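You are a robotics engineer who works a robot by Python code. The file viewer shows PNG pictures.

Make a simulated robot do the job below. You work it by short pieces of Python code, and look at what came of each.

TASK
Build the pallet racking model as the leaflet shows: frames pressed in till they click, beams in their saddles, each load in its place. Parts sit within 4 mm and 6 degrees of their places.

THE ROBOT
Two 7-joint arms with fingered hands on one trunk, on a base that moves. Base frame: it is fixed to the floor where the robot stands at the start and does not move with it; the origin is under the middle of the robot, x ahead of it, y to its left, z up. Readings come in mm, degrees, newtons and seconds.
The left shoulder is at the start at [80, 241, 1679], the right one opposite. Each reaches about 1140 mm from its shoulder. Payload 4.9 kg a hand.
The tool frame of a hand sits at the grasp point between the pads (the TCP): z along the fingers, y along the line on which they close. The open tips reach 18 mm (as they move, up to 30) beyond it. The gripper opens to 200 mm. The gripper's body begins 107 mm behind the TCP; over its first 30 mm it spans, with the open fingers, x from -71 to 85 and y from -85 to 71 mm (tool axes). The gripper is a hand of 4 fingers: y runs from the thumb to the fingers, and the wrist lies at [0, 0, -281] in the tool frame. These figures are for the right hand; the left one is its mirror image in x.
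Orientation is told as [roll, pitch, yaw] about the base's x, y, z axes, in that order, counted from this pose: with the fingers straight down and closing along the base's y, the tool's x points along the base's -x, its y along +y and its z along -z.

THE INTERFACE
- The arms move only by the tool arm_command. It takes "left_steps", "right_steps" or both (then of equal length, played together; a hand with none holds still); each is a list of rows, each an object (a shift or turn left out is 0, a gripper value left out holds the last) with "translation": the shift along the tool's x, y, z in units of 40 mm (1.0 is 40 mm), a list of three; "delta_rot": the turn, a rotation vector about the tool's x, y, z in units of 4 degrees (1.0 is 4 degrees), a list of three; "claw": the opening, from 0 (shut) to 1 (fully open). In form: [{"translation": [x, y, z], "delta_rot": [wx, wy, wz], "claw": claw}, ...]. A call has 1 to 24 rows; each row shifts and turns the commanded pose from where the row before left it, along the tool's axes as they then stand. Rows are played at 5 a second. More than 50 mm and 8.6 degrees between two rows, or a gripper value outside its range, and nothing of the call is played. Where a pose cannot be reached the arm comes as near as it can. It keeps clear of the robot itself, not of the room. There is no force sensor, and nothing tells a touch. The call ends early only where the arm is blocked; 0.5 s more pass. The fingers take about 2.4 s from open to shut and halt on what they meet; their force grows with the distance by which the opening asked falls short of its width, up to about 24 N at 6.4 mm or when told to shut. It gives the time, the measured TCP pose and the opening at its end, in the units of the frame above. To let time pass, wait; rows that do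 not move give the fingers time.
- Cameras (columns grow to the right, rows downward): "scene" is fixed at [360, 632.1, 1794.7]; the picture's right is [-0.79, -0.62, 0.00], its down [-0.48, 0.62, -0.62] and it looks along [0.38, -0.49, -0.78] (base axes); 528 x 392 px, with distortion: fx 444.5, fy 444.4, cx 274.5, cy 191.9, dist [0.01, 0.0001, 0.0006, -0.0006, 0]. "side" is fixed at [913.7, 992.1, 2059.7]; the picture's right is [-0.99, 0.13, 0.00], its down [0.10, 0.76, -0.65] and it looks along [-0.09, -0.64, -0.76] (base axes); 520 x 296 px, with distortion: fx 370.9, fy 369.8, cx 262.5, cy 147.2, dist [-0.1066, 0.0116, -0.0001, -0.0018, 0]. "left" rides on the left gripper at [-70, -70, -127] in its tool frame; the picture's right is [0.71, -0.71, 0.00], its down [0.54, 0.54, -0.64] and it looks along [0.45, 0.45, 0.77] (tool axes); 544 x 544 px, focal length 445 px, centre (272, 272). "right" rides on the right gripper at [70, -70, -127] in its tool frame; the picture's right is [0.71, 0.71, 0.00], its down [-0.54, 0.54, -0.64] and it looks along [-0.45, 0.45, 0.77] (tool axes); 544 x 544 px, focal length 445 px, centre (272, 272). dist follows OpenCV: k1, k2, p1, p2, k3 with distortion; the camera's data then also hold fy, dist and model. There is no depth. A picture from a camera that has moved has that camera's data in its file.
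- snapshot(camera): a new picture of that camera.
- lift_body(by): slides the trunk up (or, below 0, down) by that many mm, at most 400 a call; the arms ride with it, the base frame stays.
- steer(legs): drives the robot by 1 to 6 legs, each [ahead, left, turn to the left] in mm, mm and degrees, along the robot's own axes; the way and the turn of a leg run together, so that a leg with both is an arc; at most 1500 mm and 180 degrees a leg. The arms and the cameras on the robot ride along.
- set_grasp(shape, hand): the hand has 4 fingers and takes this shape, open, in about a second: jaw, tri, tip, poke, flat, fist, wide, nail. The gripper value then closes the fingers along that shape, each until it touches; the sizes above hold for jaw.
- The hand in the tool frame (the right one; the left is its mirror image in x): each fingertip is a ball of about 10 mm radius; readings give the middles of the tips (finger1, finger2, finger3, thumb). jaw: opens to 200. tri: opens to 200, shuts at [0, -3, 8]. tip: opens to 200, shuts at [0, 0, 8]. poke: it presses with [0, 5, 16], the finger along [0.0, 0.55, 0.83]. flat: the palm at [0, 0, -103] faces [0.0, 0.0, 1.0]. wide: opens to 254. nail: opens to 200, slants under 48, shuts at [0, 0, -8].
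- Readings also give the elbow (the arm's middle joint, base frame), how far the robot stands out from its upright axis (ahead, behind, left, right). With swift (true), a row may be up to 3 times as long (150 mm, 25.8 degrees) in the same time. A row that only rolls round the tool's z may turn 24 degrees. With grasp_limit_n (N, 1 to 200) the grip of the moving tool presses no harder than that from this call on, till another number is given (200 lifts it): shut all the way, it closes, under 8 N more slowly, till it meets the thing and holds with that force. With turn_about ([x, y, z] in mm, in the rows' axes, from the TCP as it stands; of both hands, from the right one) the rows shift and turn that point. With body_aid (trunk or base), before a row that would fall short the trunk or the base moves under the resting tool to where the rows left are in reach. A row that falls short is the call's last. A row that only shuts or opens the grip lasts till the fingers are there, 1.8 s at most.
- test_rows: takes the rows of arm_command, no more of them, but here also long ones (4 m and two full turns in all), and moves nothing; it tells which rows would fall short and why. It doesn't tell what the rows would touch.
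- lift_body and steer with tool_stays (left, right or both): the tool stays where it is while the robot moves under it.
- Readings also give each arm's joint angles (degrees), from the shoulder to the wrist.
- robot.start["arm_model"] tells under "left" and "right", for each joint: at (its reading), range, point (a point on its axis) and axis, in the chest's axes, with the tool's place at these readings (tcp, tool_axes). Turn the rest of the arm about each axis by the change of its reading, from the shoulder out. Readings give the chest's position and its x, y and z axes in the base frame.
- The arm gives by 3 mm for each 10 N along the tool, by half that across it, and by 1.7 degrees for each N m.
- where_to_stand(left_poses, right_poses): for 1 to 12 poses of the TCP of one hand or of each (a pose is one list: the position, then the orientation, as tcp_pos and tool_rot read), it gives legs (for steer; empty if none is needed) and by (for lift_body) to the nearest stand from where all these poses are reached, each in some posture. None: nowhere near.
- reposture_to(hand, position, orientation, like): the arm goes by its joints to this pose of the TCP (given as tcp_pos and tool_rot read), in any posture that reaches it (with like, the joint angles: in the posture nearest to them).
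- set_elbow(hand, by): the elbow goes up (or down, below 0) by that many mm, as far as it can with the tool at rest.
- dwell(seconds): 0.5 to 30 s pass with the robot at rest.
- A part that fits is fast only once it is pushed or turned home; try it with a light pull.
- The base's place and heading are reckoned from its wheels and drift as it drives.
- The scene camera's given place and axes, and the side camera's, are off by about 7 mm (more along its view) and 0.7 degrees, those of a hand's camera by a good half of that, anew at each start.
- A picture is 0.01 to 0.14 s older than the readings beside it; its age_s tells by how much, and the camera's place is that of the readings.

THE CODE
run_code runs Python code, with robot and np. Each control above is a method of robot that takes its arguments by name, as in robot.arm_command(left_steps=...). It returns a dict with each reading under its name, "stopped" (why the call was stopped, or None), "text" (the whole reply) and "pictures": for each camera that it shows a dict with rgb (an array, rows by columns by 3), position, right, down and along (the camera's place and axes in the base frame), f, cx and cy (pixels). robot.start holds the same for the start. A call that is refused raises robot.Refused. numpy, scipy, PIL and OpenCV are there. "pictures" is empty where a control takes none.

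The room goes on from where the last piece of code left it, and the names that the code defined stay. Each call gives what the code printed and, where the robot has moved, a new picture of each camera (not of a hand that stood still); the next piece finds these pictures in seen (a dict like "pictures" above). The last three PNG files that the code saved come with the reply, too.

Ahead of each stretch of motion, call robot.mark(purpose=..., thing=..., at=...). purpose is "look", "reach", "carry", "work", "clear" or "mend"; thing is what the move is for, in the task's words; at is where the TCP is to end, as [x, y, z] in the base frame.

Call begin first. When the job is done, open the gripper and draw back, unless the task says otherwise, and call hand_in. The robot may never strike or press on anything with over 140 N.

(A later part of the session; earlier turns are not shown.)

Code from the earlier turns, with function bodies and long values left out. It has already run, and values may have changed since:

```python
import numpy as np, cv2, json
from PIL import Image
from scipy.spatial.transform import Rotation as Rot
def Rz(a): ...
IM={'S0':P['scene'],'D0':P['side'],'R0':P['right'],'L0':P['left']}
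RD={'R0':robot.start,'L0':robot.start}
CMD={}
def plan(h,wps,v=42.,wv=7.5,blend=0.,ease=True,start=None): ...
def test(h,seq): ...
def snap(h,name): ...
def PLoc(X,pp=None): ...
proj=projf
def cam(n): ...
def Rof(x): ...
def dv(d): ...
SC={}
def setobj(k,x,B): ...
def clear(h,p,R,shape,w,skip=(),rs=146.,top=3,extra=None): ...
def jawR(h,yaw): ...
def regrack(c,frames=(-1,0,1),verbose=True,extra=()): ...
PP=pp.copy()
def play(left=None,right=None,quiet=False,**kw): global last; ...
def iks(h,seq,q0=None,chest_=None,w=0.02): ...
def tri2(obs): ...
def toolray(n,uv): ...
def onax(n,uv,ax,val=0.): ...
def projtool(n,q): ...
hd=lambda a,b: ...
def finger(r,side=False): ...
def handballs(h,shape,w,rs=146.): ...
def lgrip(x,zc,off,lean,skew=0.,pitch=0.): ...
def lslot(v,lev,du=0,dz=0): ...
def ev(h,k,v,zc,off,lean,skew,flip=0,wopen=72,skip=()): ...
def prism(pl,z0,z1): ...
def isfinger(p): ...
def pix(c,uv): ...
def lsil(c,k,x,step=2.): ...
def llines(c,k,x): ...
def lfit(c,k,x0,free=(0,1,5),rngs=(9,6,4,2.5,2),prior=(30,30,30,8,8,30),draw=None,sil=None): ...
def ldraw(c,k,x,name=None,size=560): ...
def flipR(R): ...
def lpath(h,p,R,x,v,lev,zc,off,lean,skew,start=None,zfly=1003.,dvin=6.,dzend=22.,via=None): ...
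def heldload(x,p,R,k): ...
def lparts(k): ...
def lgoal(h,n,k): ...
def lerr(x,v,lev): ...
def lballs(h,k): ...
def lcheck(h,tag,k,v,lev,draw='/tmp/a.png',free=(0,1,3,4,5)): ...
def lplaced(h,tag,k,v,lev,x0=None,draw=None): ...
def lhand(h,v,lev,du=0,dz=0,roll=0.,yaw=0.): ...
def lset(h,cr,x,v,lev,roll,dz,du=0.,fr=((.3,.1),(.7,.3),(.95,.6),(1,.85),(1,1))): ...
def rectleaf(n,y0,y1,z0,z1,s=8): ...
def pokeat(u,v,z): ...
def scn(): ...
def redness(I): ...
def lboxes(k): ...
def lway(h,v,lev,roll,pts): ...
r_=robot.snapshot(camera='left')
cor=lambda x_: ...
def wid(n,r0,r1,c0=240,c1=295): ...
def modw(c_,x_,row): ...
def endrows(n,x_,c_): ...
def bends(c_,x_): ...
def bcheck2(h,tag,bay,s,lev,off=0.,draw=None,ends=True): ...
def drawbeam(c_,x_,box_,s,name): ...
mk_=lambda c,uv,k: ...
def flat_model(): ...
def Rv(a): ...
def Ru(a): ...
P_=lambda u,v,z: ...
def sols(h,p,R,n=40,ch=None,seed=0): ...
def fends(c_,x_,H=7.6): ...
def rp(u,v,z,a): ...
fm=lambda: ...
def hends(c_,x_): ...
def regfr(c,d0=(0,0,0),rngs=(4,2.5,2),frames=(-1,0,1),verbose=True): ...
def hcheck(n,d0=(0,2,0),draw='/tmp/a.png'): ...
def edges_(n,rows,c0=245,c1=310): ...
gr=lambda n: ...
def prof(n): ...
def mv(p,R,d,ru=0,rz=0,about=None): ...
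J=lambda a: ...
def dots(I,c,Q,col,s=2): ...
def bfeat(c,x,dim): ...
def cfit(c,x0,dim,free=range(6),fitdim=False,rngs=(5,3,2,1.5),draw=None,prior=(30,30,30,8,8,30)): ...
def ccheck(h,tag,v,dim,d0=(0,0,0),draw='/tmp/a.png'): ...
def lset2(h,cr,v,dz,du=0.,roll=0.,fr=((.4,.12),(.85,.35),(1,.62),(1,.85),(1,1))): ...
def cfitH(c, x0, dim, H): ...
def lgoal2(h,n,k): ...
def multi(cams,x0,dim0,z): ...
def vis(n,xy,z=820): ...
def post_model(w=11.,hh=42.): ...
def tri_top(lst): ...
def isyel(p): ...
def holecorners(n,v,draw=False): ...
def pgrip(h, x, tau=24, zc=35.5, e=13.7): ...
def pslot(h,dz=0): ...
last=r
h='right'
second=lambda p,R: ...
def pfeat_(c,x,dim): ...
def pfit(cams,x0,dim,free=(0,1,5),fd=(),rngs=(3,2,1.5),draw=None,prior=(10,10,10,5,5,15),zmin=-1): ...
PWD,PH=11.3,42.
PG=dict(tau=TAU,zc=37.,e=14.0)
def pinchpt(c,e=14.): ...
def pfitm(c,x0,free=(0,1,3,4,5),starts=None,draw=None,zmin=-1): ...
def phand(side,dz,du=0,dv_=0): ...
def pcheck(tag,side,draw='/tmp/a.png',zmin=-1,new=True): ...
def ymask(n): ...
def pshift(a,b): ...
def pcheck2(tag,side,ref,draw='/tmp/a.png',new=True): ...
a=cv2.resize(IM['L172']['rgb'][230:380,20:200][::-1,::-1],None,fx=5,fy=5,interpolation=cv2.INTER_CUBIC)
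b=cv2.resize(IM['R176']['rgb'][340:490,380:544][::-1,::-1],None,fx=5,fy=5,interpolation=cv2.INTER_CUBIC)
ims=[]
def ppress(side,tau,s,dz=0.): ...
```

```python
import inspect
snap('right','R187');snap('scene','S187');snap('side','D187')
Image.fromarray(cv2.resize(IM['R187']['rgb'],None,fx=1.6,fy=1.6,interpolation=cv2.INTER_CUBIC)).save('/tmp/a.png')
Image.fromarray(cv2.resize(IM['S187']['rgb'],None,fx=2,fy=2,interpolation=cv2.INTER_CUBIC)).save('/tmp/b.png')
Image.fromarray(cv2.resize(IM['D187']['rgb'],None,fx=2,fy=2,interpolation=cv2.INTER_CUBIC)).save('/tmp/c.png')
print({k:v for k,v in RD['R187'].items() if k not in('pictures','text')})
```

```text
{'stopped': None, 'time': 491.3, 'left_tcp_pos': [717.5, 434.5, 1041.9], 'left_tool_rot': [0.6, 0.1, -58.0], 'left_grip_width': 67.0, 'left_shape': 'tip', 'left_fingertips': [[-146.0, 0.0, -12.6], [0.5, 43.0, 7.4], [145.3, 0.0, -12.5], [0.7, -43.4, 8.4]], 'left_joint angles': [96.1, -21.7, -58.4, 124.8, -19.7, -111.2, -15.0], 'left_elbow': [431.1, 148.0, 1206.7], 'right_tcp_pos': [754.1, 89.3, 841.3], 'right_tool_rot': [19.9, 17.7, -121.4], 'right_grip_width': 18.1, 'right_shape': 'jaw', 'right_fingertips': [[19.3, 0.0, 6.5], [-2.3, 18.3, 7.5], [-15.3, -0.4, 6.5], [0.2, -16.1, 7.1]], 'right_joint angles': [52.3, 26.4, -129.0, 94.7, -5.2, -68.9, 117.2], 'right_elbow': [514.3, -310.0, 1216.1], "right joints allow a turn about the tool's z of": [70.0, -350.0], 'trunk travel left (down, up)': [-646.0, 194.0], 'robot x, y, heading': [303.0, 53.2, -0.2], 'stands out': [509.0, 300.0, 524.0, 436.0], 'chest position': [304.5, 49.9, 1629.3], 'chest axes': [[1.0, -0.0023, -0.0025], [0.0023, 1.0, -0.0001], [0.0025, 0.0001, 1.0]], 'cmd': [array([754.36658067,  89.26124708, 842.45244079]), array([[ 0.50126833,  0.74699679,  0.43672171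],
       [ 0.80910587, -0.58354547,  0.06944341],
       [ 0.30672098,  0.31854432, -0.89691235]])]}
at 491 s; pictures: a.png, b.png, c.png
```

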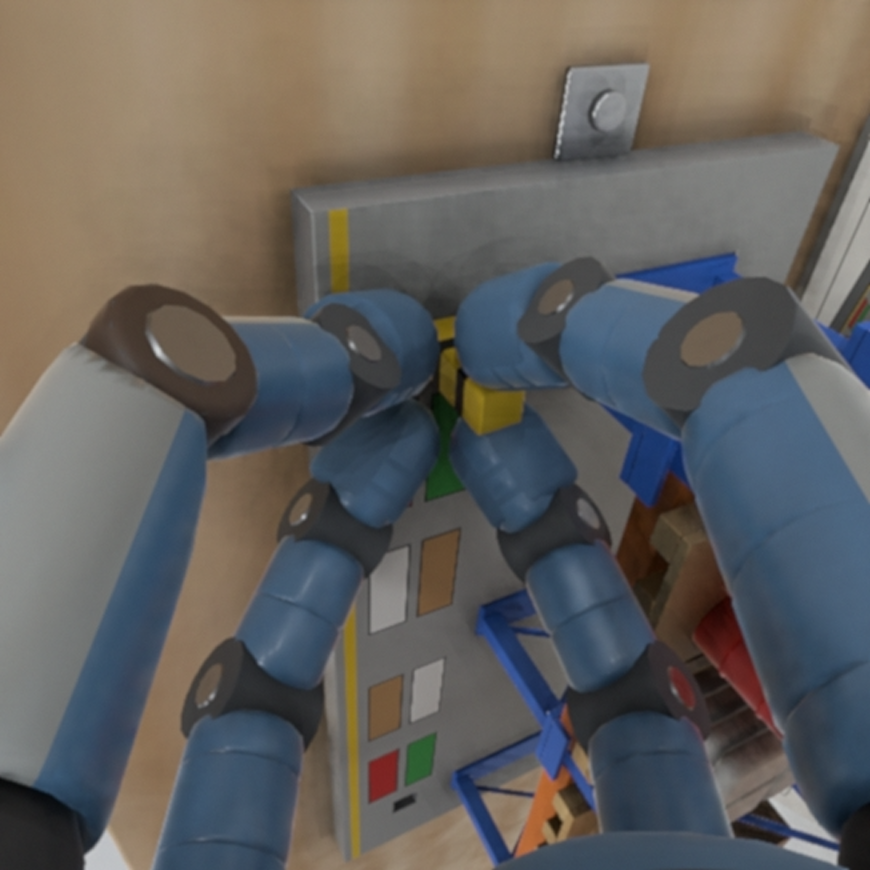

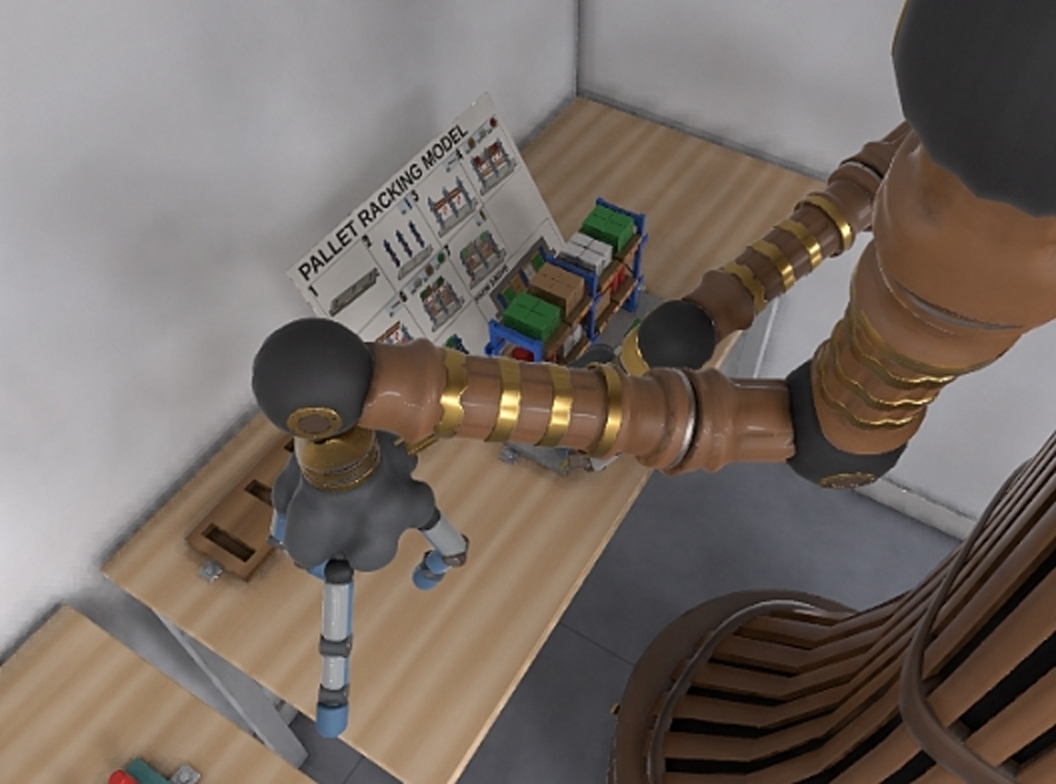

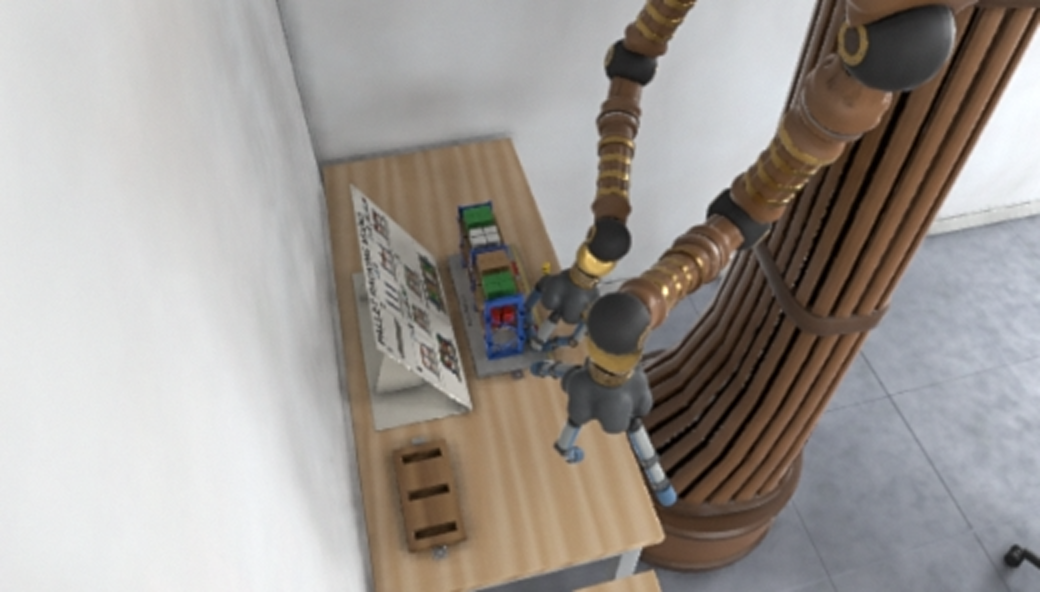

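```python
print(list(IM.keys())[:60])
x,B=SC['leaflet'];print(x,B)
import os,glob
print(sorted(glob.glob('/tmp/*.png')))
# which stored pictures see the leaflet best?
ctr=x[:3]+Rof(x)@B[0].mean(0)
res=[]
for n,c in IM.items():
    if n[0] in 'LR':
        try:
            d=ctr-np.array(c['position']);z=d@np.array(c['along'])
            if z>0:
                uv=proj(c,ctr[None])[0]
                if 60<uv[0]<480 and 60<uv[1]<480: res.append((round(float(np.linalg.norm(d))),n,uv.round().tolist()))
        except Exception as e: pass
print(sorted(res)[:30])
```

```text
['S0', 'D0', 'R0', 'L0', 'R1', 'L1', 'L2', 'R2', 'L3', 'R3', 'L4', 'R4', 'L5', 'L6', 'R6', 'L6b', 'L7', 'R7', 'L8', 'R8', 'L9', 'R9', 'L10', 'R10', 'L11', 'R11', 'R12', 'L12', 'R13', 'R14', 'R15', 'R16', 'R17', 'R18', 'R19', 'R20', 'R21', 'R22', 'R23', 'R24', 'R25', 'L25', 'L26', 'L27', 'L28', 'L29', 'L30', 'L31', 'L32', 'L33', 'L34', 'L35', 'R35', 'L36', 'L37', 'L38', 'L40', 'L41', 'L42', 'L43']
[935.29883824   7.91513588 800.54099196   0.          30.
   6.62063177] [[[   0. -207.    0.]
  [   4.  212.  302.]]]
['/tmp/a.png', '/tmp/b.png', '/tmp/c.png', '/tmp/t.png']
[(317, 'L30', [130.0, 391.0]), (322, 'L29', [134.0, 386.0]), (322, 'L31', [136.0, 385.0]), (322, 'R158', [464.0, 310.0]), (331, 'L28', [144.0, 368.0]), (331, 'R157', [461.0, 299.0]), (336, 'L107', [101.0, 322.0]), (341, 'L172', [169.0, 384.0]), (343, 'R175', [385.0, 362.0]), (350, 'L111', [62.0, 242.0]), (352, 'R159', [453.0, 254.0]), (354, 'L171', [171.0, 360.0]), (354, 'R174', [388.0, 339.0]), (357, 'L98', [80.0, 230.0]), (366, 'L10', [457.0, 401.0]), (366, 'L9', [444.0, 394.0]), (370, 'L8', [436.0, 386.0]), (372, 'L173', [181.0, 330.0]), (374, 'R176', [380.0, 309.0]), (379, 'L7', [446.0, 377.0]), (384, 'L97', [242.0, 399.0]), (393, 'R138',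 [305.0, 192.0]), (394, 'R139', [301.0, 196.0]), (394, 'R140', [296.0, 194.0]), (395, 'R137', [309.0, 191.0]), (400, 'R135', [309.0, 189.0]), (400, 'R136', [310.0, 189.0]), (404, 'R134', [312.0, 186.0]), (408, 'R3', [382.0, 359.0]), (410, 'R133', [312.0, 183.0])]
at 491 s; pictures: none, as the robot has not moved
```

```python
def rect_leaf(n,sc=3.,y0=-210,y1=215,z0=0,z1=305):
    c=cam(n) if n[0] in 'LR' else IM[n]
    x,B=SC['leaflet'];ys=np.arange(y1,y0,-1/sc);zs=np.arange(z1,z0,-1/sc);Y,Z=np.meshgrid(ys,zs)
    W=x[:3]+np.c_[np.zeros(Y.size),Y.ravel(),Z.ravel()]@Rof(x).T
    uv=proj(c,W).astype(np.float32).reshape(Y.shape+(2,))
    return cv2.remap(c['rgb'],uv[...,0],uv[...,1],cv2.INTER_CUBIC)
ims=[rect_leaf(n,1.3) for n in['R3','L10','R138','L97','R175','L172']]
Image.fromarray(np.vstack([np.hstack(ims[:3]),np.hstack(ims[3:])])).save('/tmp/a.png')
```

```text
at 491 s; pictures: a.png
```

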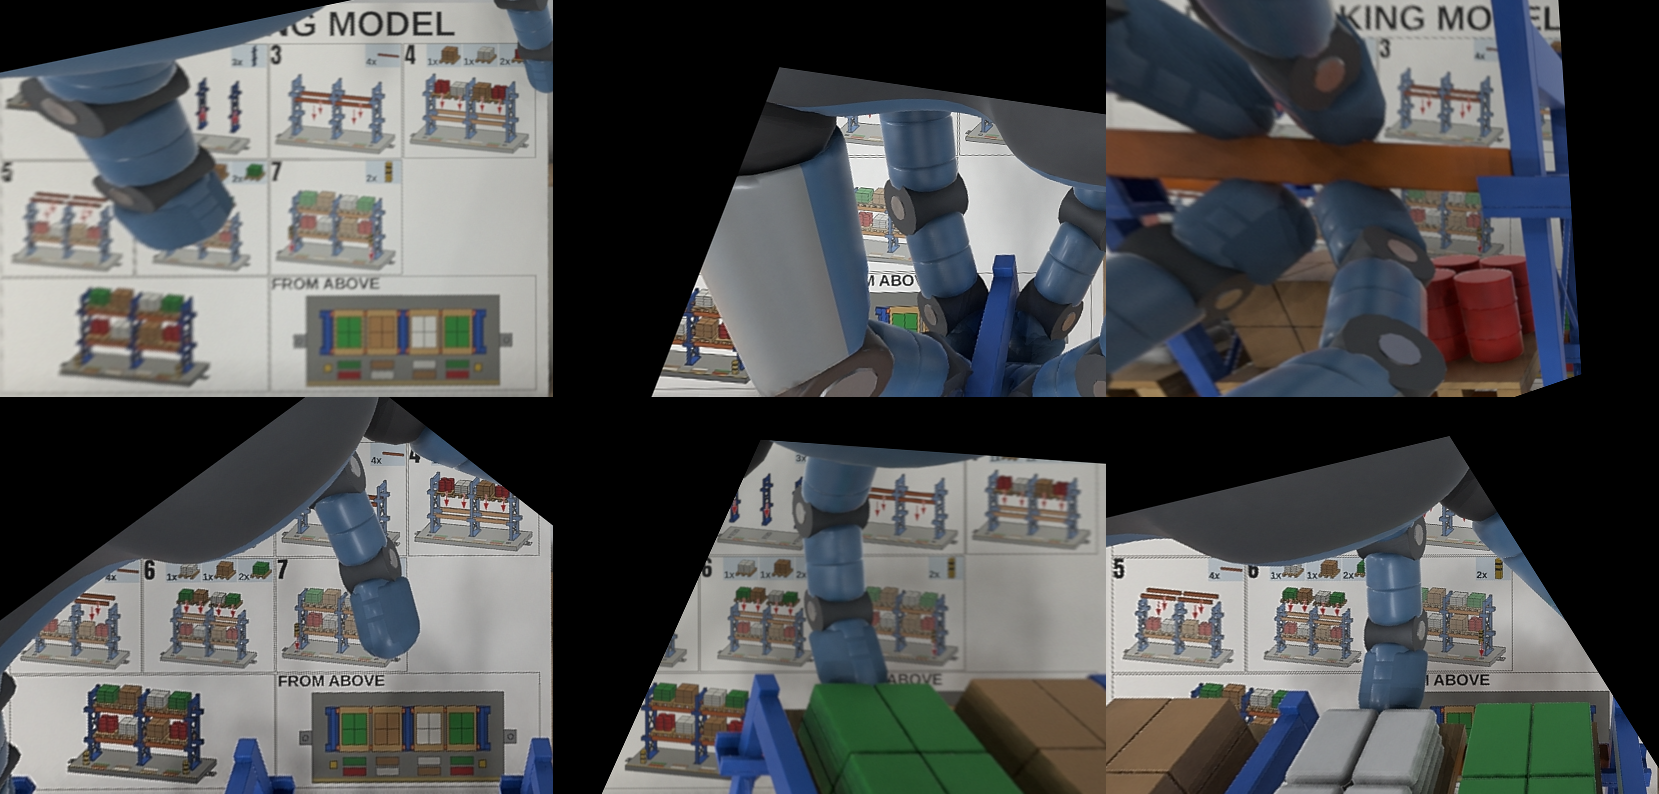

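```python
cr=regrack(cam('R187'));print('true tp',PLoc(cr['tp']).round(2),'cmd',PLoc(CMD['right'][0]).round(2))
errv=cr['tp']-CMD['right'][0];errR=cr['tR']@CMD['right'][1].T
print('err',errv.round(2),np.degrees(Rot.from_matrix(errR).as_rotvec()).round(2))
p0,R0=CMD['right']
for w in(18,24,28,32):
    for du in(0,-2,-3.5,-5):
        print(w,du,clear('right',cr['tp']+dv([du,0,0]),cr['tR'],'jaw',w,top=4))
for tau in(26,30,34,38):
    for s in(-4,-2.5,0):
        p,R=ppress('left',tau,s);print(tau,s,PLoc(p).round(1),clear('right',p,R,'jaw',0,top=4))
```

```text
rack [212, 63, 121, 54] [-1.36, -1.04, 0.13, 0.15, -0.13, 0.1] [0.16, 0.65, 0.5, 0.2]
true tp [-75.32 130.13  28.25] cmd [-74.04 131.66  28.49]
err [-1.09 -1.67 -0.23] [-0.1  -0.35  0.38]
18 0 [(-3.3, 'postL', 'f[1, 0]2'), (3.9, 'rL0', 'f[0, 1]1'), (5.0, 'plate', 'f[0, -1]2'), (8.2, 'beamLF0', 'f[0, 1]1')]
18 -2 [(-3.3, 'postL', 'f[1, 0]2'), (5.0, 'plate', 'f[0, -1]2'), (5.9, 'rL0', 'f[0, 1]1'), (10.2, 'beamLF0', 'f[0, 1]1')]
18 -3.5 [(-3.3, 'postL', 'f[1, 0]2'), (5.0, 'plate', 'f[0, -1]2'), (7.4, 'rL0', 'f[0, 1]1'), (11.7, 'beamLF0', 'f[0, 1]1')]
18 -5 [(-3.3, 'postL', 'f[1, 0]2'), (5.0, 'plate', 'f[0, -1]2'), (8.9, 'rL0', 'f[0, 1]1'), (13.2, 'beamLF0', 'f[0, 1]1')]
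24 0 [(-1.1, 'postL', 'f[1, 0]2'), (2.0, 'rL0', 'f[0, 1]1'), (4.0, 'plate', 'f[0, -1]2'), (6.2, 'beamLF0', 'f[0, 1]1')]
24 -2 [(-1.1, 'postL', 'f[1, 0]2'), (4.0, 'plate', 'f[0, -1]2'), (4.0, 'rL0', 'f[0, 1]1'), (8.2, 'beamLF0', 'f[0, 1]1')]
24 -3.5 [(-1.1, 'postL', 'f[1, 0]2'), (4.0, 'plate', 'f[0, -1]2'), (5.5, 'rL0', 'f[0, 1]1'), (9.7, 'beamLF0', 'f[0, 1]1')]
24 -5 [(-1.1, 'postL', 'f[1, 0]2'), (4.0, 'plate', 'f[0, -1]2'), (7.0, 'rL0', 'f[0, 1]1'), (11.2, 'beamLF0', 'f[0, 1]1')]
28 0 [(0.4, 'postL', 'f[1, 0]2'), (0.7, 'rL0', 'f[0, 1]1'), (3.4, 'plate', 'f[0, -1]2'), (4.8, 'beamLF0', 'f[0, 1]1')]
28 -2 [(0.4, 'postL', 'f[1, 0]2'), (2.7, 'rL0', 'f[0, 1]1'), (3.4, 'plate', 'f[0, -1]2'), (6.8, 'beamLF0', 'f[0, 1]1')]
28 -3.5 [(0.4, 'postL', 'f[1, 0]2'), (3.4, 'plate', 'f[0, -1]2'), (4.2, 'rL0', 'f[0, 1]1'), (8.3, 'beamLF0', 'f[0, 1]1')]
28 -5 [(0.4, 'postL', 'f[1, 0]2'), (3.4, 'plate', 'f[0, -1]2'), (5.7, 'rL0', 'f[0, 1]1'), (9.8, 'beamLF0', 'f[0, 1]1')]
32 0 [(-0.6, 'rL0', 'f[0, 1]1'), (1.9, 'postL', 'f[1, 0]2'), (2.8, 'plate', 'f[0, -1]2'), (3.4, 'beamLF0', 'f[0, 1]1')]
32 -2 [(1.4, 'rL0', 'f[0, 1]1'), (1.9, 'postL', 'f[1, 0]2'), (2.8, 'plate', 'f[0, -1]2'), (5.4, 'beamLF0', 'f[0, 1]1')]
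32 -3.5 [(1.9, 'postL', 'f[1, 0]2'), (2.8, 'plate', 'f[0, -1]2'), (2.9, 'rL0', 'f[0, 1]1'), (6.9, 'beamLF0', 'f[0, 1]1')]
32 -5 [(1.9, 'postL', 'f[1, 0]2'), (2.8, 'plate', 'f[0, -1]2'), (4.4, 'rL0', 'f[0, 1]1'), (8.4, 'beamLF0', 'f[0, 1]1')]
26 -4 [-63.6 132.1  51.9] [(-0.3, 'rL0', 'f[0, 1]1'), (0.1, 'postL', 'f[-1, 0]2'), (2.9, 'frame1', 'f[0, 1]2'), (5.5, 'beamLF0', 'f[0, 1]2')]
26 -2.5 [-62.1 132.1  51.9] [(-1.8, 'rL0', 'f[0, 1]1'), (0.1, 'postL', 'f[-1, 0]2'), (1.4, 'frame1', 'f[0, 1]2'), (4.1, 'beamLF0', 'f[0, 1]2')]
26 0 [-59.6 132.1  51.9] [(-4.3, 'rL0', 'f[0, 1]1'), (-1.0, 'frame1', 'f[0, 1]2'), (0.1, 'postL', 'f[-1, 0]2'), (1.7, 'beamLF0', 'f[0, 1]2')]
30 -4 [-64.3 132.1  52.1] [(0.1, 'postL', 'f[-1, 0]2'), (1.8, 'rL0', 'f[0, 1]1'), (4.4, 'frame1', 'f[0, 1]2'), (7.3, 'beamLF0', 'f[0, 1]2')]
30 -2.5 [-62.8 132.1  52.1] [(0.1, 'postL', 'f[-1, 0]2'), (0.3, 'rL0', 'f[0, 1]1'), (2.9, 'frame1', 'f[0, 1]2'), (5.8, 'beamLF0', 'f[0, 1]2')]
30 0 [-60.3 132.1  52.1] [(-2.2, 'rL0', 'f[0, 1]1'), (0.1, 'postL', 'f[-1, 0]2'), (0.4, 'frame1', 'f[0, 1]2'), (3.3, 'beamLF0', 'f[0, 1]2')]
34 -4 [-65.  132.1  52.2] [(0.1, 'postL', 'f[-1, 0]2'), (4.1, 'rL0', 'f[0, 1]1'), (5.6, 'frame1', 'f[0, 1]2'), (8.8, 'beamLF0', 'f[0, 1]2')]
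34 -2.5 [-63.5 132.1  52.2] [(0.1, 'postL', 'f[-1, 0]2'), (2.6, 'rL0', 'f[0, 1]1'), (4.1, 'frame1', 'f[0, 1]2'), (7.3, 'beamLF0', 'f[0, 1]2')]
34 0 [-61.  132.1  52.2] [(0.1, 'postL', 'f[-1, 0]2'), (0.1, 'rL0', 'f[0, 1]1'), (1.6, 'frame1', 'f[0, 1]2'), (4.8, 'beamLF0', 'f[0, 1]2')]
38 -4 [-65.8 132.1  52.3] [(0.1, 'postL', 'f[-1, 0]2'), (6.3, 'frame1', 'f[0, 1]2'), (6.4, 'rL0', 'f[0, 1]1'), (9.6, 'beamLF0', 'f[0, 1]2')]
38 -2.5 [-64.3 132.1  52.3] [(0.1, 'postL', 'f[-1, 0]2'), (4.8, 'frame1', 'f[0, 1]2'), (5.0, 'rL0', 'f[0, 1]1'), (8.1, 'beamLF0', 'f[0, 1]2')]
38 0 [-61.8 132.1  52.3] [(0.1, 'postL', 'f[-1, 0]2'), (2.3, 'frame1', 'f[0, 1]2'), (2.5, 'rL0', 'f[0, 1]1'), (5.6, 'beamLF0', 'f[0, 1]2')]
at 491 s; pictures: none, as the robot has not moved
```

```python
p0,R0=CMD['right']
TP,SP=37,-3.
def cmdfor(p,R): return p-errv,errR.T@R
pa,Ra=cmdfor(*ppress('left',TP,SP,6))
seq1=[(p0+dv([-.3,0,0]),R0,.125),(p0+dv([-2.5,0,.5]),R0,.14),(p0+dv([-3,0,1]),R0,None)]
pm_=pa+dv([-8,0,0])
seq2=plan('right',[(pm_,Ra)],v=12,wv=4,start=(seq1[-1][0],R0))
seq3=[(pa+dv([-5,0,0]),Ra,.06),(pa+dv([-2,0,0]),Ra,0.),(pa,Ra,None)]
seq=seq1+seq2+seq3
ws=[25,28,28]+[28]*len(seq2)+[24,10,0]
for (p,R,c_),w in zip(seq,ws):
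    print(PLoc(p+errv).round(1),c_,w,clear('right',p+errv,errR@R,'jaw',w,top=3))
print(test('right',seq+[(pa+dv([0,0,-13]),Ra,None)]))
for side in('left','right'):
    p,R=ppress(side,TP,SP,0);print(side,clear('right',p,R,'jaw',0,top=5))
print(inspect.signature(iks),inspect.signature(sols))
```

```text
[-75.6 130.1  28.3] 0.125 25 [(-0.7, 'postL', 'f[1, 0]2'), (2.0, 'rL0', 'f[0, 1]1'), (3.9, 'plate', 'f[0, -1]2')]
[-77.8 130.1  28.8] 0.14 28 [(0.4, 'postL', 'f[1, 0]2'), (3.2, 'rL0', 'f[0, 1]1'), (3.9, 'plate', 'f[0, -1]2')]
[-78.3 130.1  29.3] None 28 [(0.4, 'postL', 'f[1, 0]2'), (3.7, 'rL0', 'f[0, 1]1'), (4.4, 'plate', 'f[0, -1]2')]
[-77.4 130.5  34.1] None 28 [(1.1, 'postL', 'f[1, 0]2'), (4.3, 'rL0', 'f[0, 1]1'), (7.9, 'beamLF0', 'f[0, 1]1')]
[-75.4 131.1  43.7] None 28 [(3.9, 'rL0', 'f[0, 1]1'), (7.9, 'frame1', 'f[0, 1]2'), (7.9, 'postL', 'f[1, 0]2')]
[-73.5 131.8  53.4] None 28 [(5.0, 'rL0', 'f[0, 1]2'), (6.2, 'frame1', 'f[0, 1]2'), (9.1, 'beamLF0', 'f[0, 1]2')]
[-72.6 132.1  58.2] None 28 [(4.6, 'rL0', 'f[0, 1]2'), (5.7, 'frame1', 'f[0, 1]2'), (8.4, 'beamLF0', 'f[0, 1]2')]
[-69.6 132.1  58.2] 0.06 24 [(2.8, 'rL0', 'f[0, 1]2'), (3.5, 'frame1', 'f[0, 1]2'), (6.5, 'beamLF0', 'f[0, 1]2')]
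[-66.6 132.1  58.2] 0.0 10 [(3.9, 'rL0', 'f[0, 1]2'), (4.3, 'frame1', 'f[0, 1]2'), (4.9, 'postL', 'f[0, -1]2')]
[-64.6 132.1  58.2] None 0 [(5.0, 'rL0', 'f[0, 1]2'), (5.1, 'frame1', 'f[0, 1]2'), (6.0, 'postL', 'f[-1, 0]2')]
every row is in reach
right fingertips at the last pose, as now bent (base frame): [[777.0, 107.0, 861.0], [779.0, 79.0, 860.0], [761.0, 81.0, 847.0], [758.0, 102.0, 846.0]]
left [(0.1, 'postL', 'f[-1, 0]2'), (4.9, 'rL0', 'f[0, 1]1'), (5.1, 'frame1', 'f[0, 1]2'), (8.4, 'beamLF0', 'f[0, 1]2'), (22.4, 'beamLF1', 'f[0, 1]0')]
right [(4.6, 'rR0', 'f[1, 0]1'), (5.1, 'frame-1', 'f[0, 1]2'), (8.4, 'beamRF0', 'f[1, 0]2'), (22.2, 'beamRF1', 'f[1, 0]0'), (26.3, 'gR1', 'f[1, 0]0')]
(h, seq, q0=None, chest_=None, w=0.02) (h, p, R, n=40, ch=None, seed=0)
at 491 s; pictures: scene, side
```

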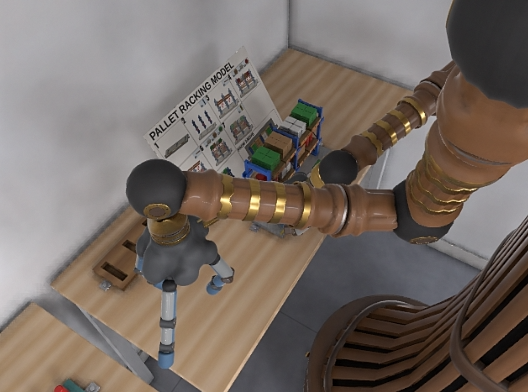

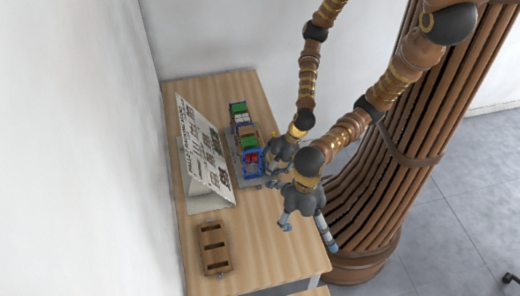

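```python
TP,SP=38,-3.5
pa,Ra=cmdfor(*ppress('left',TP,SP,5))
seq1=[(p0+dv([-.3,0,0]),R0,.125),(p0+dv([-2.5,0,.5]),R0,.14),(p0+dv([-4,0,1.5]),R0,None)]
seq2=plan('right',[(pa+dv([-11,0,0]),Ra)],v=12,wv=4,start=(seq1[-1][0],R0))
seq3=[(pa+dv([-9,0,0]),Ra,0.),(pa+dv([-6,0,0]),Ra,None),(pa+dv([-3,0,0]),Ra,None),(pa,Ra,None)]
seq=seq1+seq2+seq3
ws=[25,28,28]+[28]*len(seq2)+[24,12,4,0]
print([clear('right',p+errv,errR@R,'jaw',w,top=1,skip=('postL',))[0][:2] for (p,R,c_),w in zip(seq,ws)])
print([[d for d in clear('right',p+errv,errR@R,'jaw',w,top=20) if d[1]=='postL'][0][0] for (p,R,c_),w in zip(seq,ws)])
robot.mark(purpose='work',thing='left post: let go and bring the fingertips over it to press it home',at=[float(a) for a in pa])
play(right=seq,grasp_limit_n=200)
print(last['right_fingertips'])
snap('right','R188');cr=regrack(cam('R188'));print('true tp',PLoc(cr['tp']).round(2),'aim',PLoc(ppress('left',TP,SP,5)[0]).round(2))
x,info=pfitm(cr,pslot('left',-.3),free=(0,1,2,3,4,5),starts=[(0,0,0)],draw='/tmp/b.png',zmin=10);s=pslot('left')
print(np.r_[(x[:3]-s[:3])@Rz(PP[3]),x[3],x[4],x[5]-PP[3]].round(2),info)
Image.fromarray(cv2.resize(IM['R188']['rgb'],None,fx=1.6,fy=1.6,interpolation=cv2.INTER_CUBIC)).save('/tmp/a.png')
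```

```text
[(2.0, 'rL0'), (3.2, 'rL0'), (4.7, 'rL0'), (5.8, 'rL0'), (6.0, 'rL0'), (7.0, 'rL0'), (8.5, 'rL0'), (8.4, 'rL0'), (7.6, 'rL0'), (8.1, 'rL0'), (7.6, 'rL0'), (5.8, 'frame1')]
[-0.7, 0.4, 0.4, 0.8, 4.8, 11.1, 11.5, 12.0, 9.4, 5.4, 4.5, 5.0]
 t=494.6 r cmd [764.1, 92.4, 871.5] err [-0.9, -1.5, -1.3] [0.1, -0.0, 0.1] w 0.0 el [505, -314, 1217] q [55, 26, -135, 97, -20, -70, 129]
[[10.6, 1.1, 10.6], [0.2, 12.7, 9.7], [-11.8, 1.6, 11.0], [0.2, -11.4, 10.0]]
  rack [114, 84, 123, 212] [-1.39, -0.83, 0.09, 0.08, -0.05, 0.11] [0.15, 0.6, 0.33, 0.52]
true tp [-66.2  131.51  56.9 ] aim [-65.25 132.1   57.26]
[-1.88  1.1   3.69 -2.85 -1.53  1.39] n=[25] inl=31 med=0.09
at 495 s; pictures: scene, right, side, b.png, a.png
```

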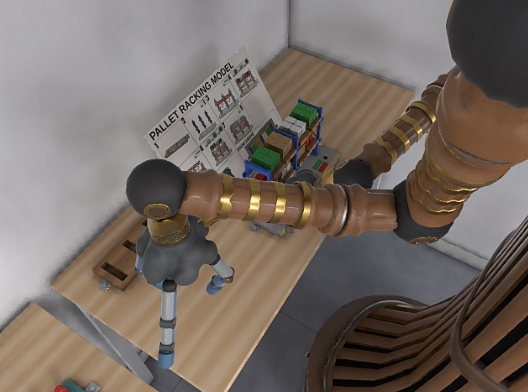

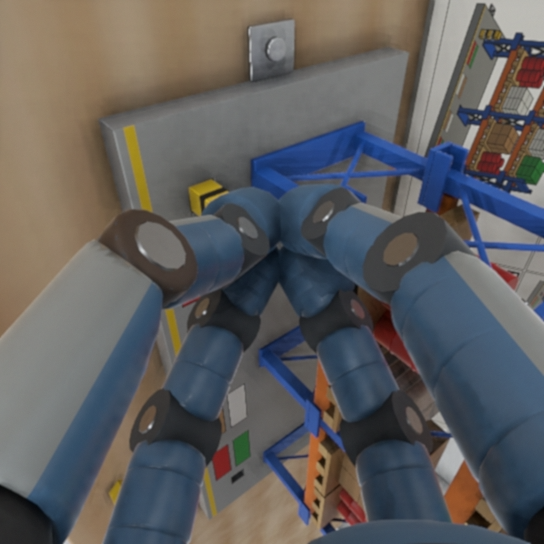

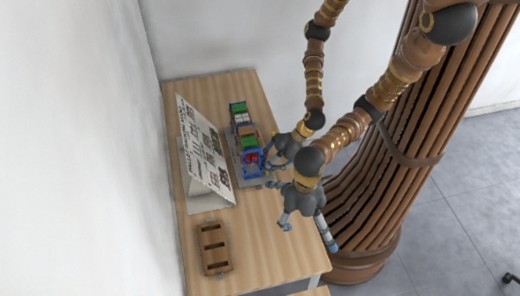

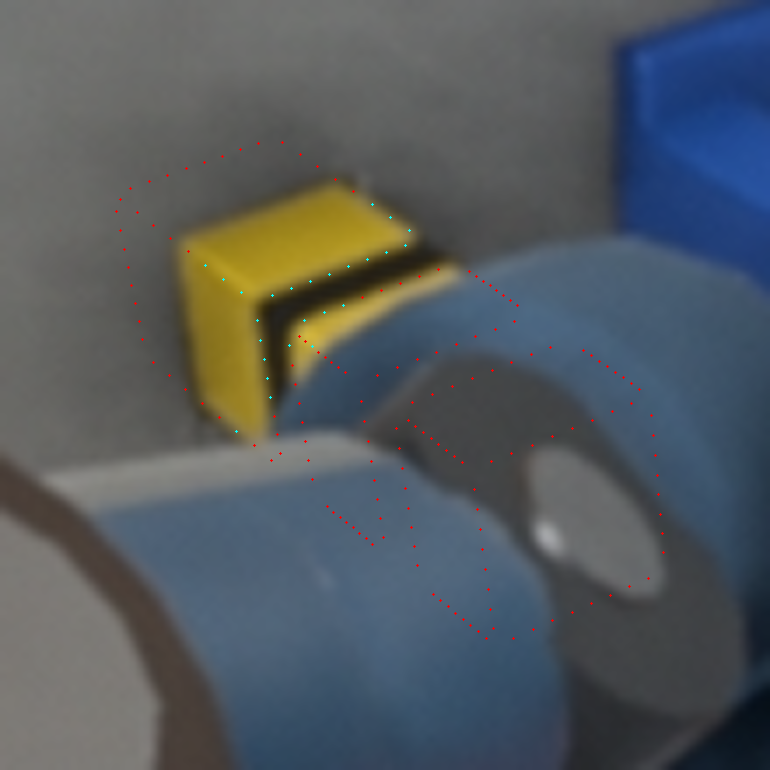

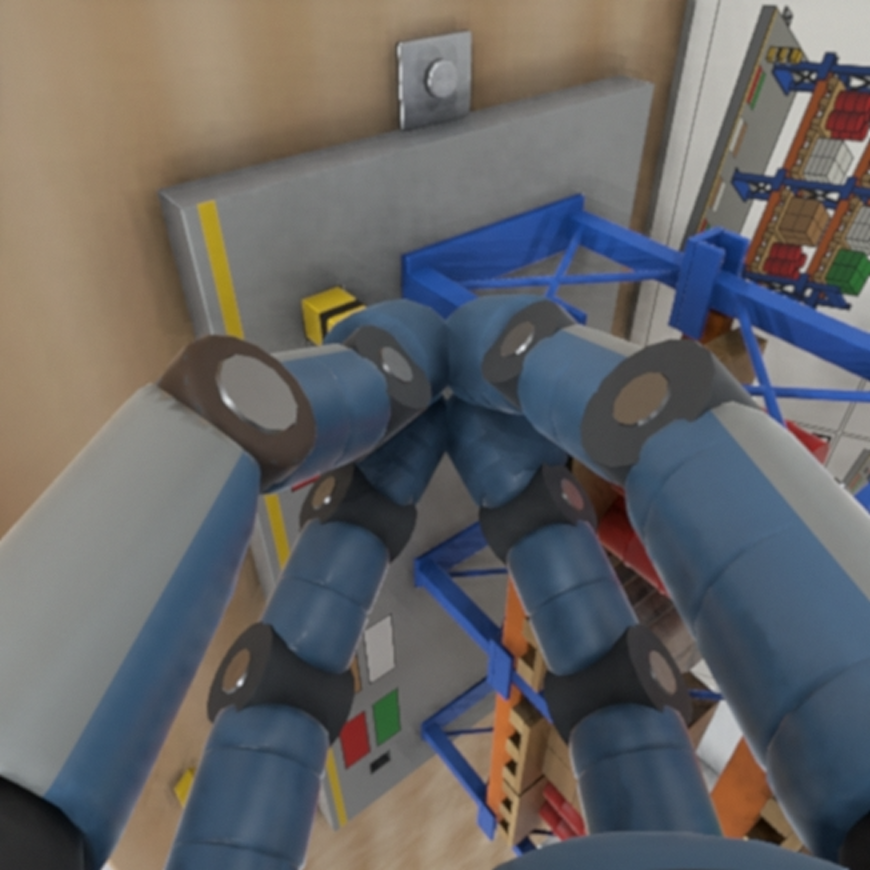

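```python
x,info=pfitm(cr,pslot('left',-.3),free=(2,),starts=[(0,0,0)],zmin=10);s=pslot('left');print('before, z only',np.r_[(x[:3]-s[:3])@Rz(PP[3])].round(2),info)
p1,R1=CMD['right']
print('tips',[PLoc(cr['tp']+cr['tR']@np.array(t)).round(1).tolist() for t in last['right_fingertips']])
seq=[(p1+dv([.6,.5,-d]),R1,None) for d in(2.5,5,7,8.5)]
robot.mark(purpose='work',thing='left post: press it home in its hole',at=[float(a) for a in seq[-1][0]])
play(right=seq)
print(last['right_fingertips'])
snap('right','R189');cr=regrack(cam('R189'));print('true tp',PLoc(cr['tp']).round(2))
print('tips',[PLoc(cr['tp']+cr['tR']@np.array(t)).round(1).tolist() for t in last['right_fingertips']])
x,info=pfitm(cr,pslot('left',-.3),free=(2,),starts=[(0,0,0)],draw='/tmp/b.png',zmin=10)
print(np.r_[(x[:3]-s[:3])@Rz(PP[3]),x[3],x[4],x[5]-PP[3]].round(2),info)
```

```text
before, z only [0.   0.   0.23] n=[12] inl=11 med=0.25
tips [[-53.2, 138.2, 53.6], [-53.1, 122.7, 54.8], [-65.2, 122.1, 43.7], [-66.3, 139.8, 44.2]]
 t=495.8 r cmd [764.7, 93.0, 863.0] err [-0.7, 0.2, 4.4] [0.2, -0.2, 0.1] w 0.0 el [502, -313, 1216] q [55, 26, -135, 96, -20, -69, 129]
[[9.5, 1.4, 10.5], [-0.1, 11.5, 9.3], [-8.9, 2.3, 8.8], [-0.2, -6.7, 8.2]]
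  rack [111, 67, 120, 197] [-1.6, -0.46, -0.33, 0.07, -0.07, 0.16] [0.1, 0.66, 0.36, 0.57]
true tp [-65.19 133.4   53.72]
tips [[-52.6, 139.1, 50.2], [-53.1, 125.2, 51.3], [-63.5, 125.5, 43.9], [-64.0, 138.1, 44.3]]
[0.   0.   0.08 0.   0.   0.  ] n=[30] inl=30 med=0.23
at 496 s; pictures: scene, right, side, b.png
```

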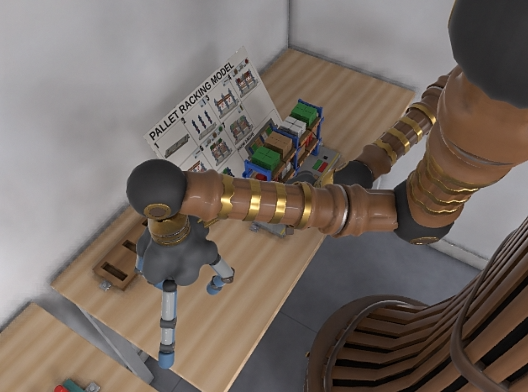

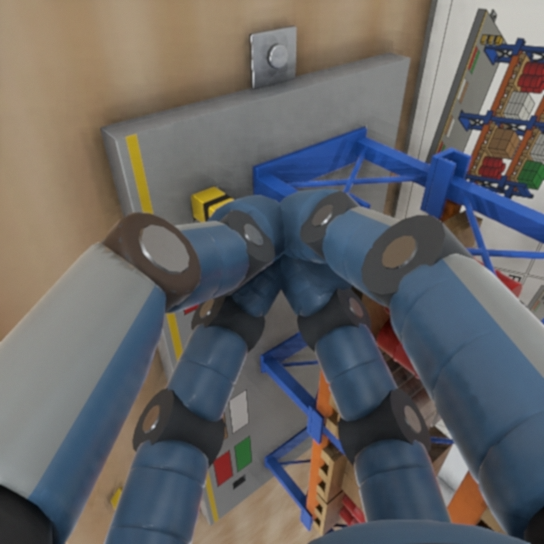

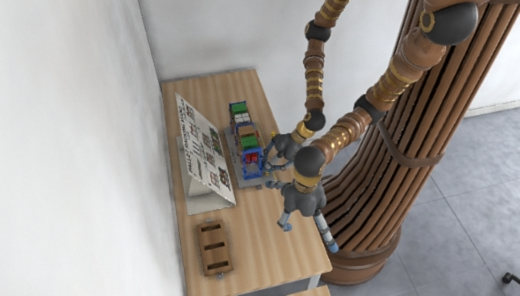

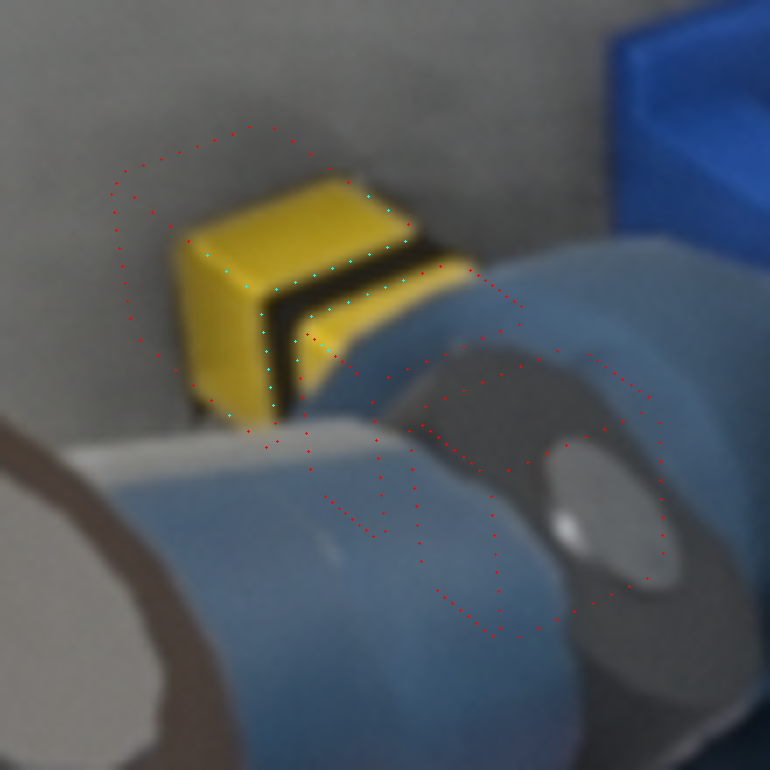

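```python
p1,R1=CMD['right']
xR=SC['postR'][0].copy();print(PLoc(xR[:3]).round(1))
pg,Rg=pgrip('right',xR,**PG)
pre=pg+[0,0,26]
seqA=[(p1+dv([0,0,5]),R1,None),(p1+dv([-2,0,12]),R1,None)]
wps=[(p1+dv([-40,-8,26]),R1),(pre+[0,0,18]+dv([-3,40,0]),Rg,.205),(pre-errv,Rg,.205)]
seqB=plan('right',wps,v=[22,42,22],wv=7.5,blend=.8,start=(seqA[-1][0],R1))
seq=seqA+seqB
w=0;ws=[]
for p,R,c_ in seq:
    if c_ is not None: w=41
    ws.append(w)
for (p,R,c_),w in zip(seq,ws): print(PLoc(p).round(0),c_,clear('right',p+errv,R,'jaw',w,top=2))
# later rows, for reach only
ph=pgrip('right',pslot('right',14),**PG);ph2=pgrip('right',pslot('right',0),**PG)
later=[(pg,Rg,None),(pg+[0,0,27],Rg,None),(ph[0],ph[1],None),(ph2[0],ph2[1],None),ppress('right',TP,SP,5)+(None,),ppress('right',TP,SP,-6)+(None,)]
print(test('right',seq+later))
qs=iks('right',seq+later)
print(qs if not isinstance(qs,(list,np.ndarray)) else np.round(np.array([q if np.ndim(q)==1 else q[0] for q in qs][-8:])))
```

```text
[-141.9  -63.9  -14.3]
[-63. 134.  54.] None [(1.5, 'postL', 'f[-1, 0]2'), (5.2, 'frame1', 'f[1, 0]2')]
[-65. 134.  61.] None [(7.0, 'rL0', 'f[0, 1]2'), (7.2, 'frame1', 'f[1, 0]2')]
[-75. 132.  64.] None [(13.6, 'postL', 'f[0, -1]2'), (16.1, 'rL0', 'f[0, 1]2')]
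[-93. 127.  71.] None [(29.2, 'postL', 'f[0, -1]2'), (34.2, 'rL0', 'f[0, 1]2')]
[-106.  116.   74.] 0.205 [(36.9, 'rL0', 'f[1, 0]2'), (38.3, 'frame1', 'f[1, 0]2')]
[-115.   96.   73.] 0.205 [(40.8, 'rL0', 'f[1, 0]2'), (41.5, 'frame1', 'f[1, 0]0')]
[-122.   76.   72.] 0.205 [(42.3, 'frame1', 'f[1, 0]0'), (42.5, 'gL1', 'f[1, 0]0')]
[-130.   56.   71.] 0.205 [(44.1, 'gL1', 'f[1, 0]0'), (46.8, 'beamLF1', 'f[1, 0]0')]
[-137.   36.   70.] 0.205 [(45.2, 'bL1', 'f[1, 0]0'), (46.4, 'gL1', 'f[1, 0]0')]
[-145.   16.   69.] 0.205 [(48.1, 'bL1', 'f[1, 0]1'), (49.4, 'postR', 'f[0, 1]2')]
[-152.   -4.   68.] 0.205 [(37.5, 'postR', 'f[0, 1]2'), (50.8, 'frame0', 'f[1, 0]0')]
[-154.  -23.   63.] 0.205 [(28.1, 'postR', 'f[0, 1]2'), (50.0, 'table', 'f[0, -1]2')]
[-153.  -41.   54.] 0.205 [(20.5, 'postR', 'f[0, 1]2'), (41.7, 'table', 'f[0, -1]2')]
[-152.  -51.   50.] 0.205 [(19.1, 'postR', 'f[1, 0]2'), (37.5, 'table', 'f[0, -1]2')]
right hand would fall short: row 19, 20 (row 19: joint 3 at its end (1 is at the shoulder); short by 7.0 mm and 3.0 degrees; another posture of the arm reaches the last pose; with body_aid the robot looks for a place from which the rows are in reach)
right fingertips at the last pose, as now bent (base frame): [[805.0, -165.0, 857.0], [806.0, -179.0, 857.0], [796.0, -180.0, 850.0], [794.0, -168.0, 850.0]]
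Traceback (most recent call last):
  File "code344", line 19, in <module>
    print(qs if not isinstance(qs,(list,np.ndarray)) else np.round(np.array([q if np.ndim(q)==1 else q[0] for q in qs][-8:])))
                                                                                  ~~~~~~~^^^
ValueError: setting an array element with a sequence. The requested array has an inhomogeneous shape after 1 dimensions. The detected shape was (3,) + inhomogeneous part.
at 496 s; pictures: scene, side
```

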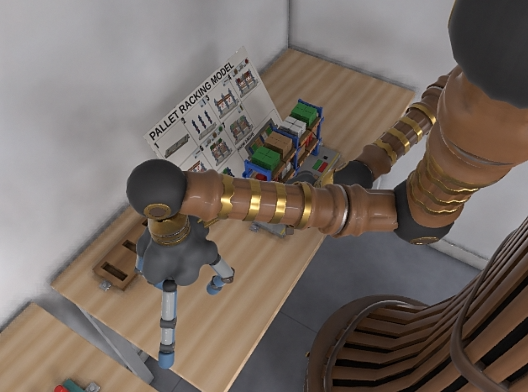

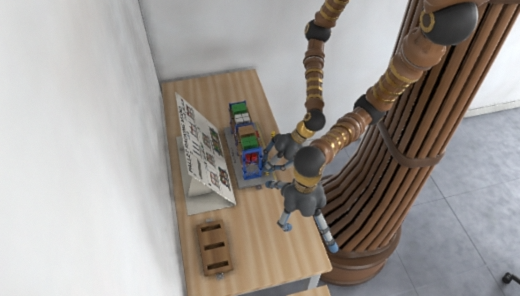

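```python
def ppress2(side,tau,s,dz=0.,dy=0.):
    p,R=ppress(side,tau,s,dz);c=pslot(side)[:3];M=Rz(dy);return c+M@(p-c),M@R
for tau,s,dy in[(32,-4,0),(34,-4,0),(34,-4,-10),(38,-3.5,-10),(38,-3.5,-20),(36,-3.5,-15)]:
    l2=later[:4]+[ppress2('right',tau,s,5,dy)+(None,),ppress2('right',tau,s,-4,dy)+(None,)]
    print(tau,s,dy,test('right',seq+l2).split('\n')[0][:150],clear('right',*ppress2('right',tau,s,2,dy),'jaw',0,top=2))
r_=iks('right',seq+later[:4]);print([np.shape(a) for a in r_]);print(np.round(r_[0][-6:]) if np.ndim(r_[0])==2 else r_)
```

```text
32 -4 0 every row is in reach [(2.9, 'rR0', 'f[1, 0]1'), (5.0, 'frame-1', 'f[0, 1]2')]
34 -4 0 every row is in reach [(4.1, 'rR0', 'f[1, 0]1'), (5.6, 'frame-1', 'f[0, 1]2')]
34 -4 -10 every row is in reach [(0.8, 'rR0', 'f[1, 0]1'), (3.7, 'frame-1', 'f[1, 0]2')]
38 -3.5 -10 right hand would fall short: row 19, 20 (row 19: joint 3 at its end (1 is at the shoulder); short by 7.0 mm and 3.0 degrees; another posture of the ar [(2.7, 'rR0', 'f[1, 0]1'), (4.5, 'frame-1', 'f[1, 0]2')]
38 -3.5 -20 every row is in reach [(-0.3, 'rR0', 'f[1, 0]1'), (2.9, 'frame-1', 'f[1, 0]2')]
36 -3.5 -15 every row is in reach [(-0.0, 'rR0', 'f[1, 0]1'), (3.0, 'frame-1', 'f[1, 0]2')]
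Traceback (most recent call last):
  File "code345", line 6, in <module>
    r_=iks('right',seq+later[:4]);print([np.shape(a) for a in r_]);print(np.round(r_[0][-6:]) if np.ndim(r_[0])==2 else r_)
                                         ~~~~~~~~^^^
ValueError: setting an array element with a sequence. The requested array has an inhomogeneous shape after 1 dimensions. The detected shape was (3,) + inhomogeneous part.
at 496 s; pictures: scene, side
```

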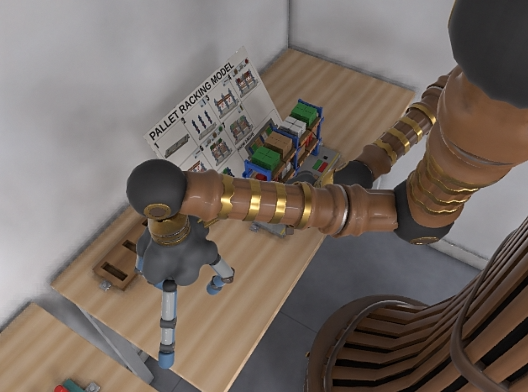

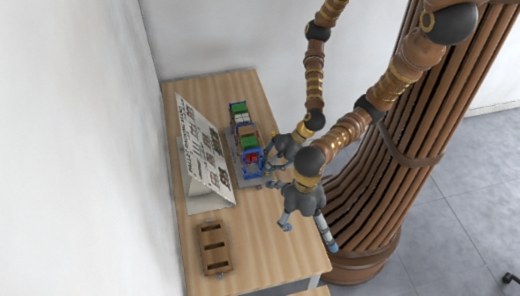

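```python
r_=iks('right',seq+later[:4]+[ppress2('right',34,-4,0,0)+(None,)])
for a in r_:
    try: print(np.round(np.array(a,float)[-7:]))
    except Exception as e: print(a[-7:] if hasattr(a,'__len__') else a)
```

```text
(array([  54.6894904 ,   25.7494081 , -134.33383708,   95.7939964 ,
        -19.59774018,  -69.5371696 ,  128.47817597]), np.float64(0.0001556862708412146), array([ 502.6156894 , -311.21120193, 1215.02229704]))
(array([  54.93076579,   26.13575671, -134.6997471 ,   97.10204553,
        -19.35620872,  -70.5009607 ,  128.3080623 ]), np.float64(0.00019494324155371553), array([ 503.46268593, -313.97935507, 1216.08392279]))
(array([  55.55355189,   26.88105768, -136.46229996,   98.49911274,
        -19.52452378,  -71.54500616,  129.30654262]), np.float64(0.00038375491786056683), array([ 503.95263802, -319.59416168, 1217.93549346]))
(array([  56.66384415,   28.35037888, -139.76156314,  101.14895471,
        -19.90862628,  -73.49023847,  131.22987663]), np.float64(0.0006858408786286763), array([ 504.95231026, -330.54558218, 1221.80842481]))
(array([  58.49627073,   28.83048817, -141.95414242,  102.90256271,
        -19.73729161,  -76.17765425,  133.97274921]), np.float64(0.0005719844563815224), array([ 500.70567192, -337.24038038, 1222.86407583]))
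(array([  61.25706325,   28.35857836, -142.99886985,  103.74288828,
        -18.67778548,  -79.586385  ,  137.63357504]), np.float64(0.0005134750746787439), array([ 491.19770882, -339.80772701, 1221.07775212]))
(array([  64.06031702,   28.07556892, -143.82864335,  104.4636346 ,
        -17.2995535 ,  -82.60648841,  141.21608993]), np.float64(0.0004661580143353602), array([ 482.34081138, -343.11252049, 1219.96999469]))
(array([  66.8975159 ,   27.8880786 , -144.46811212,  105.12066203,
        -15.6758102 ,  -85.36905813,  144.70171022]), np.float64(0.00043341823704249157), array([ 473.72905392, -346.6192397 , 1219.21496054]))
(array([  69.7868723 ,   27.79094603, -144.92297721,  105.7135698 ,
        -13.83035543,  -87.87378523,  148.080433  ]), np.float64(0.0004075774678242984), array([ 465.22230322, -350.36209731, 1218.78448024]))
(array([  72.26559827,   27.93135659, -145.        ,  106.2373888 ,
        -11.58931879,  -90.18401579,  151.62337911]), np.float64(0.0005149533101765454), array([ 458.50853022, -354.79019319, 1219.17637203]))
(array([  75.26447596,   27.90863763, -144.97996958,  106.53122689,
         -9.37764624,  -92.08721161,  154.66753054]), np.float64(0.00035117690225631244), array([ 449.81043995, -358.45221406, 1219.06967024]))
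(array([  76.35871633,   29.25218496, -145.        ,  106.4979642 ,
         -7.6654107 ,  -91.70557845,  156.49244789]), np.float64(0.000516643854007652), array([ 448.83303706, -369.04823954, 1223.36965715]))
(array([  75.89507513,   31.44012843, -145.        ,  106.00915212,
         -6.37561081,  -89.67140517,  157.53805647]), np.float64(0.000860946357886671), array([ 453.99200263, -383.42921944, 1230.88665613]))
(array([  75.66726911,   32.4845598 , -145.        ,  105.68032086,
         -5.76446875,  -88.60217067,  158.03040161]), np.float64(0.00044318637855184035), array([ 456.53423915, -390.15962968, 1234.68137689]))
(array([  73.49454965,   32.29327627, -145.        ,  101.58725844,
         -5.49399009,  -85.54340783,  160.32636379]), np.float64(0.0013494192360289723), array([ 463.65432178, -385.89380785, 1234.01080753]))
(array([  73.94668759,   33.47002414, -144.70833946,  105.96406964,
         -4.82992404,  -88.75483242,  159.49458844]), np.float64(0.0005188433279146623), array([ 464.52802551, -394.36726783, 1238.4743302 ]))
(array([  68.53775835,   54.62579128, -145.        ,  104.7063829 ,
          2.89747711,  -52.52844464,  126.80608095]), np.float64(0.00789794517078829), array([ 529.04533437, -503.55700737, 1343.77064346]))
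(array([  69.34483284,   52.92250618, -145.        ,  102.42802409,
          2.22600976,  -51.30877967,  125.69592602]), np.float64(0.0009002308285922375), array([ 521.61344823, -497.49297986, 1333.61762006]))
(array([  89.59419911,   44.13498135, -145.        ,  104.79459267,
         -6.99641536,  -48.97189195,  109.55646652]), np.float64(1.9202106576670095), array([ 406.73924773, -477.97810409, 1285.25960995]))
at 496 s; pictures: none, as the robot has not moved
```

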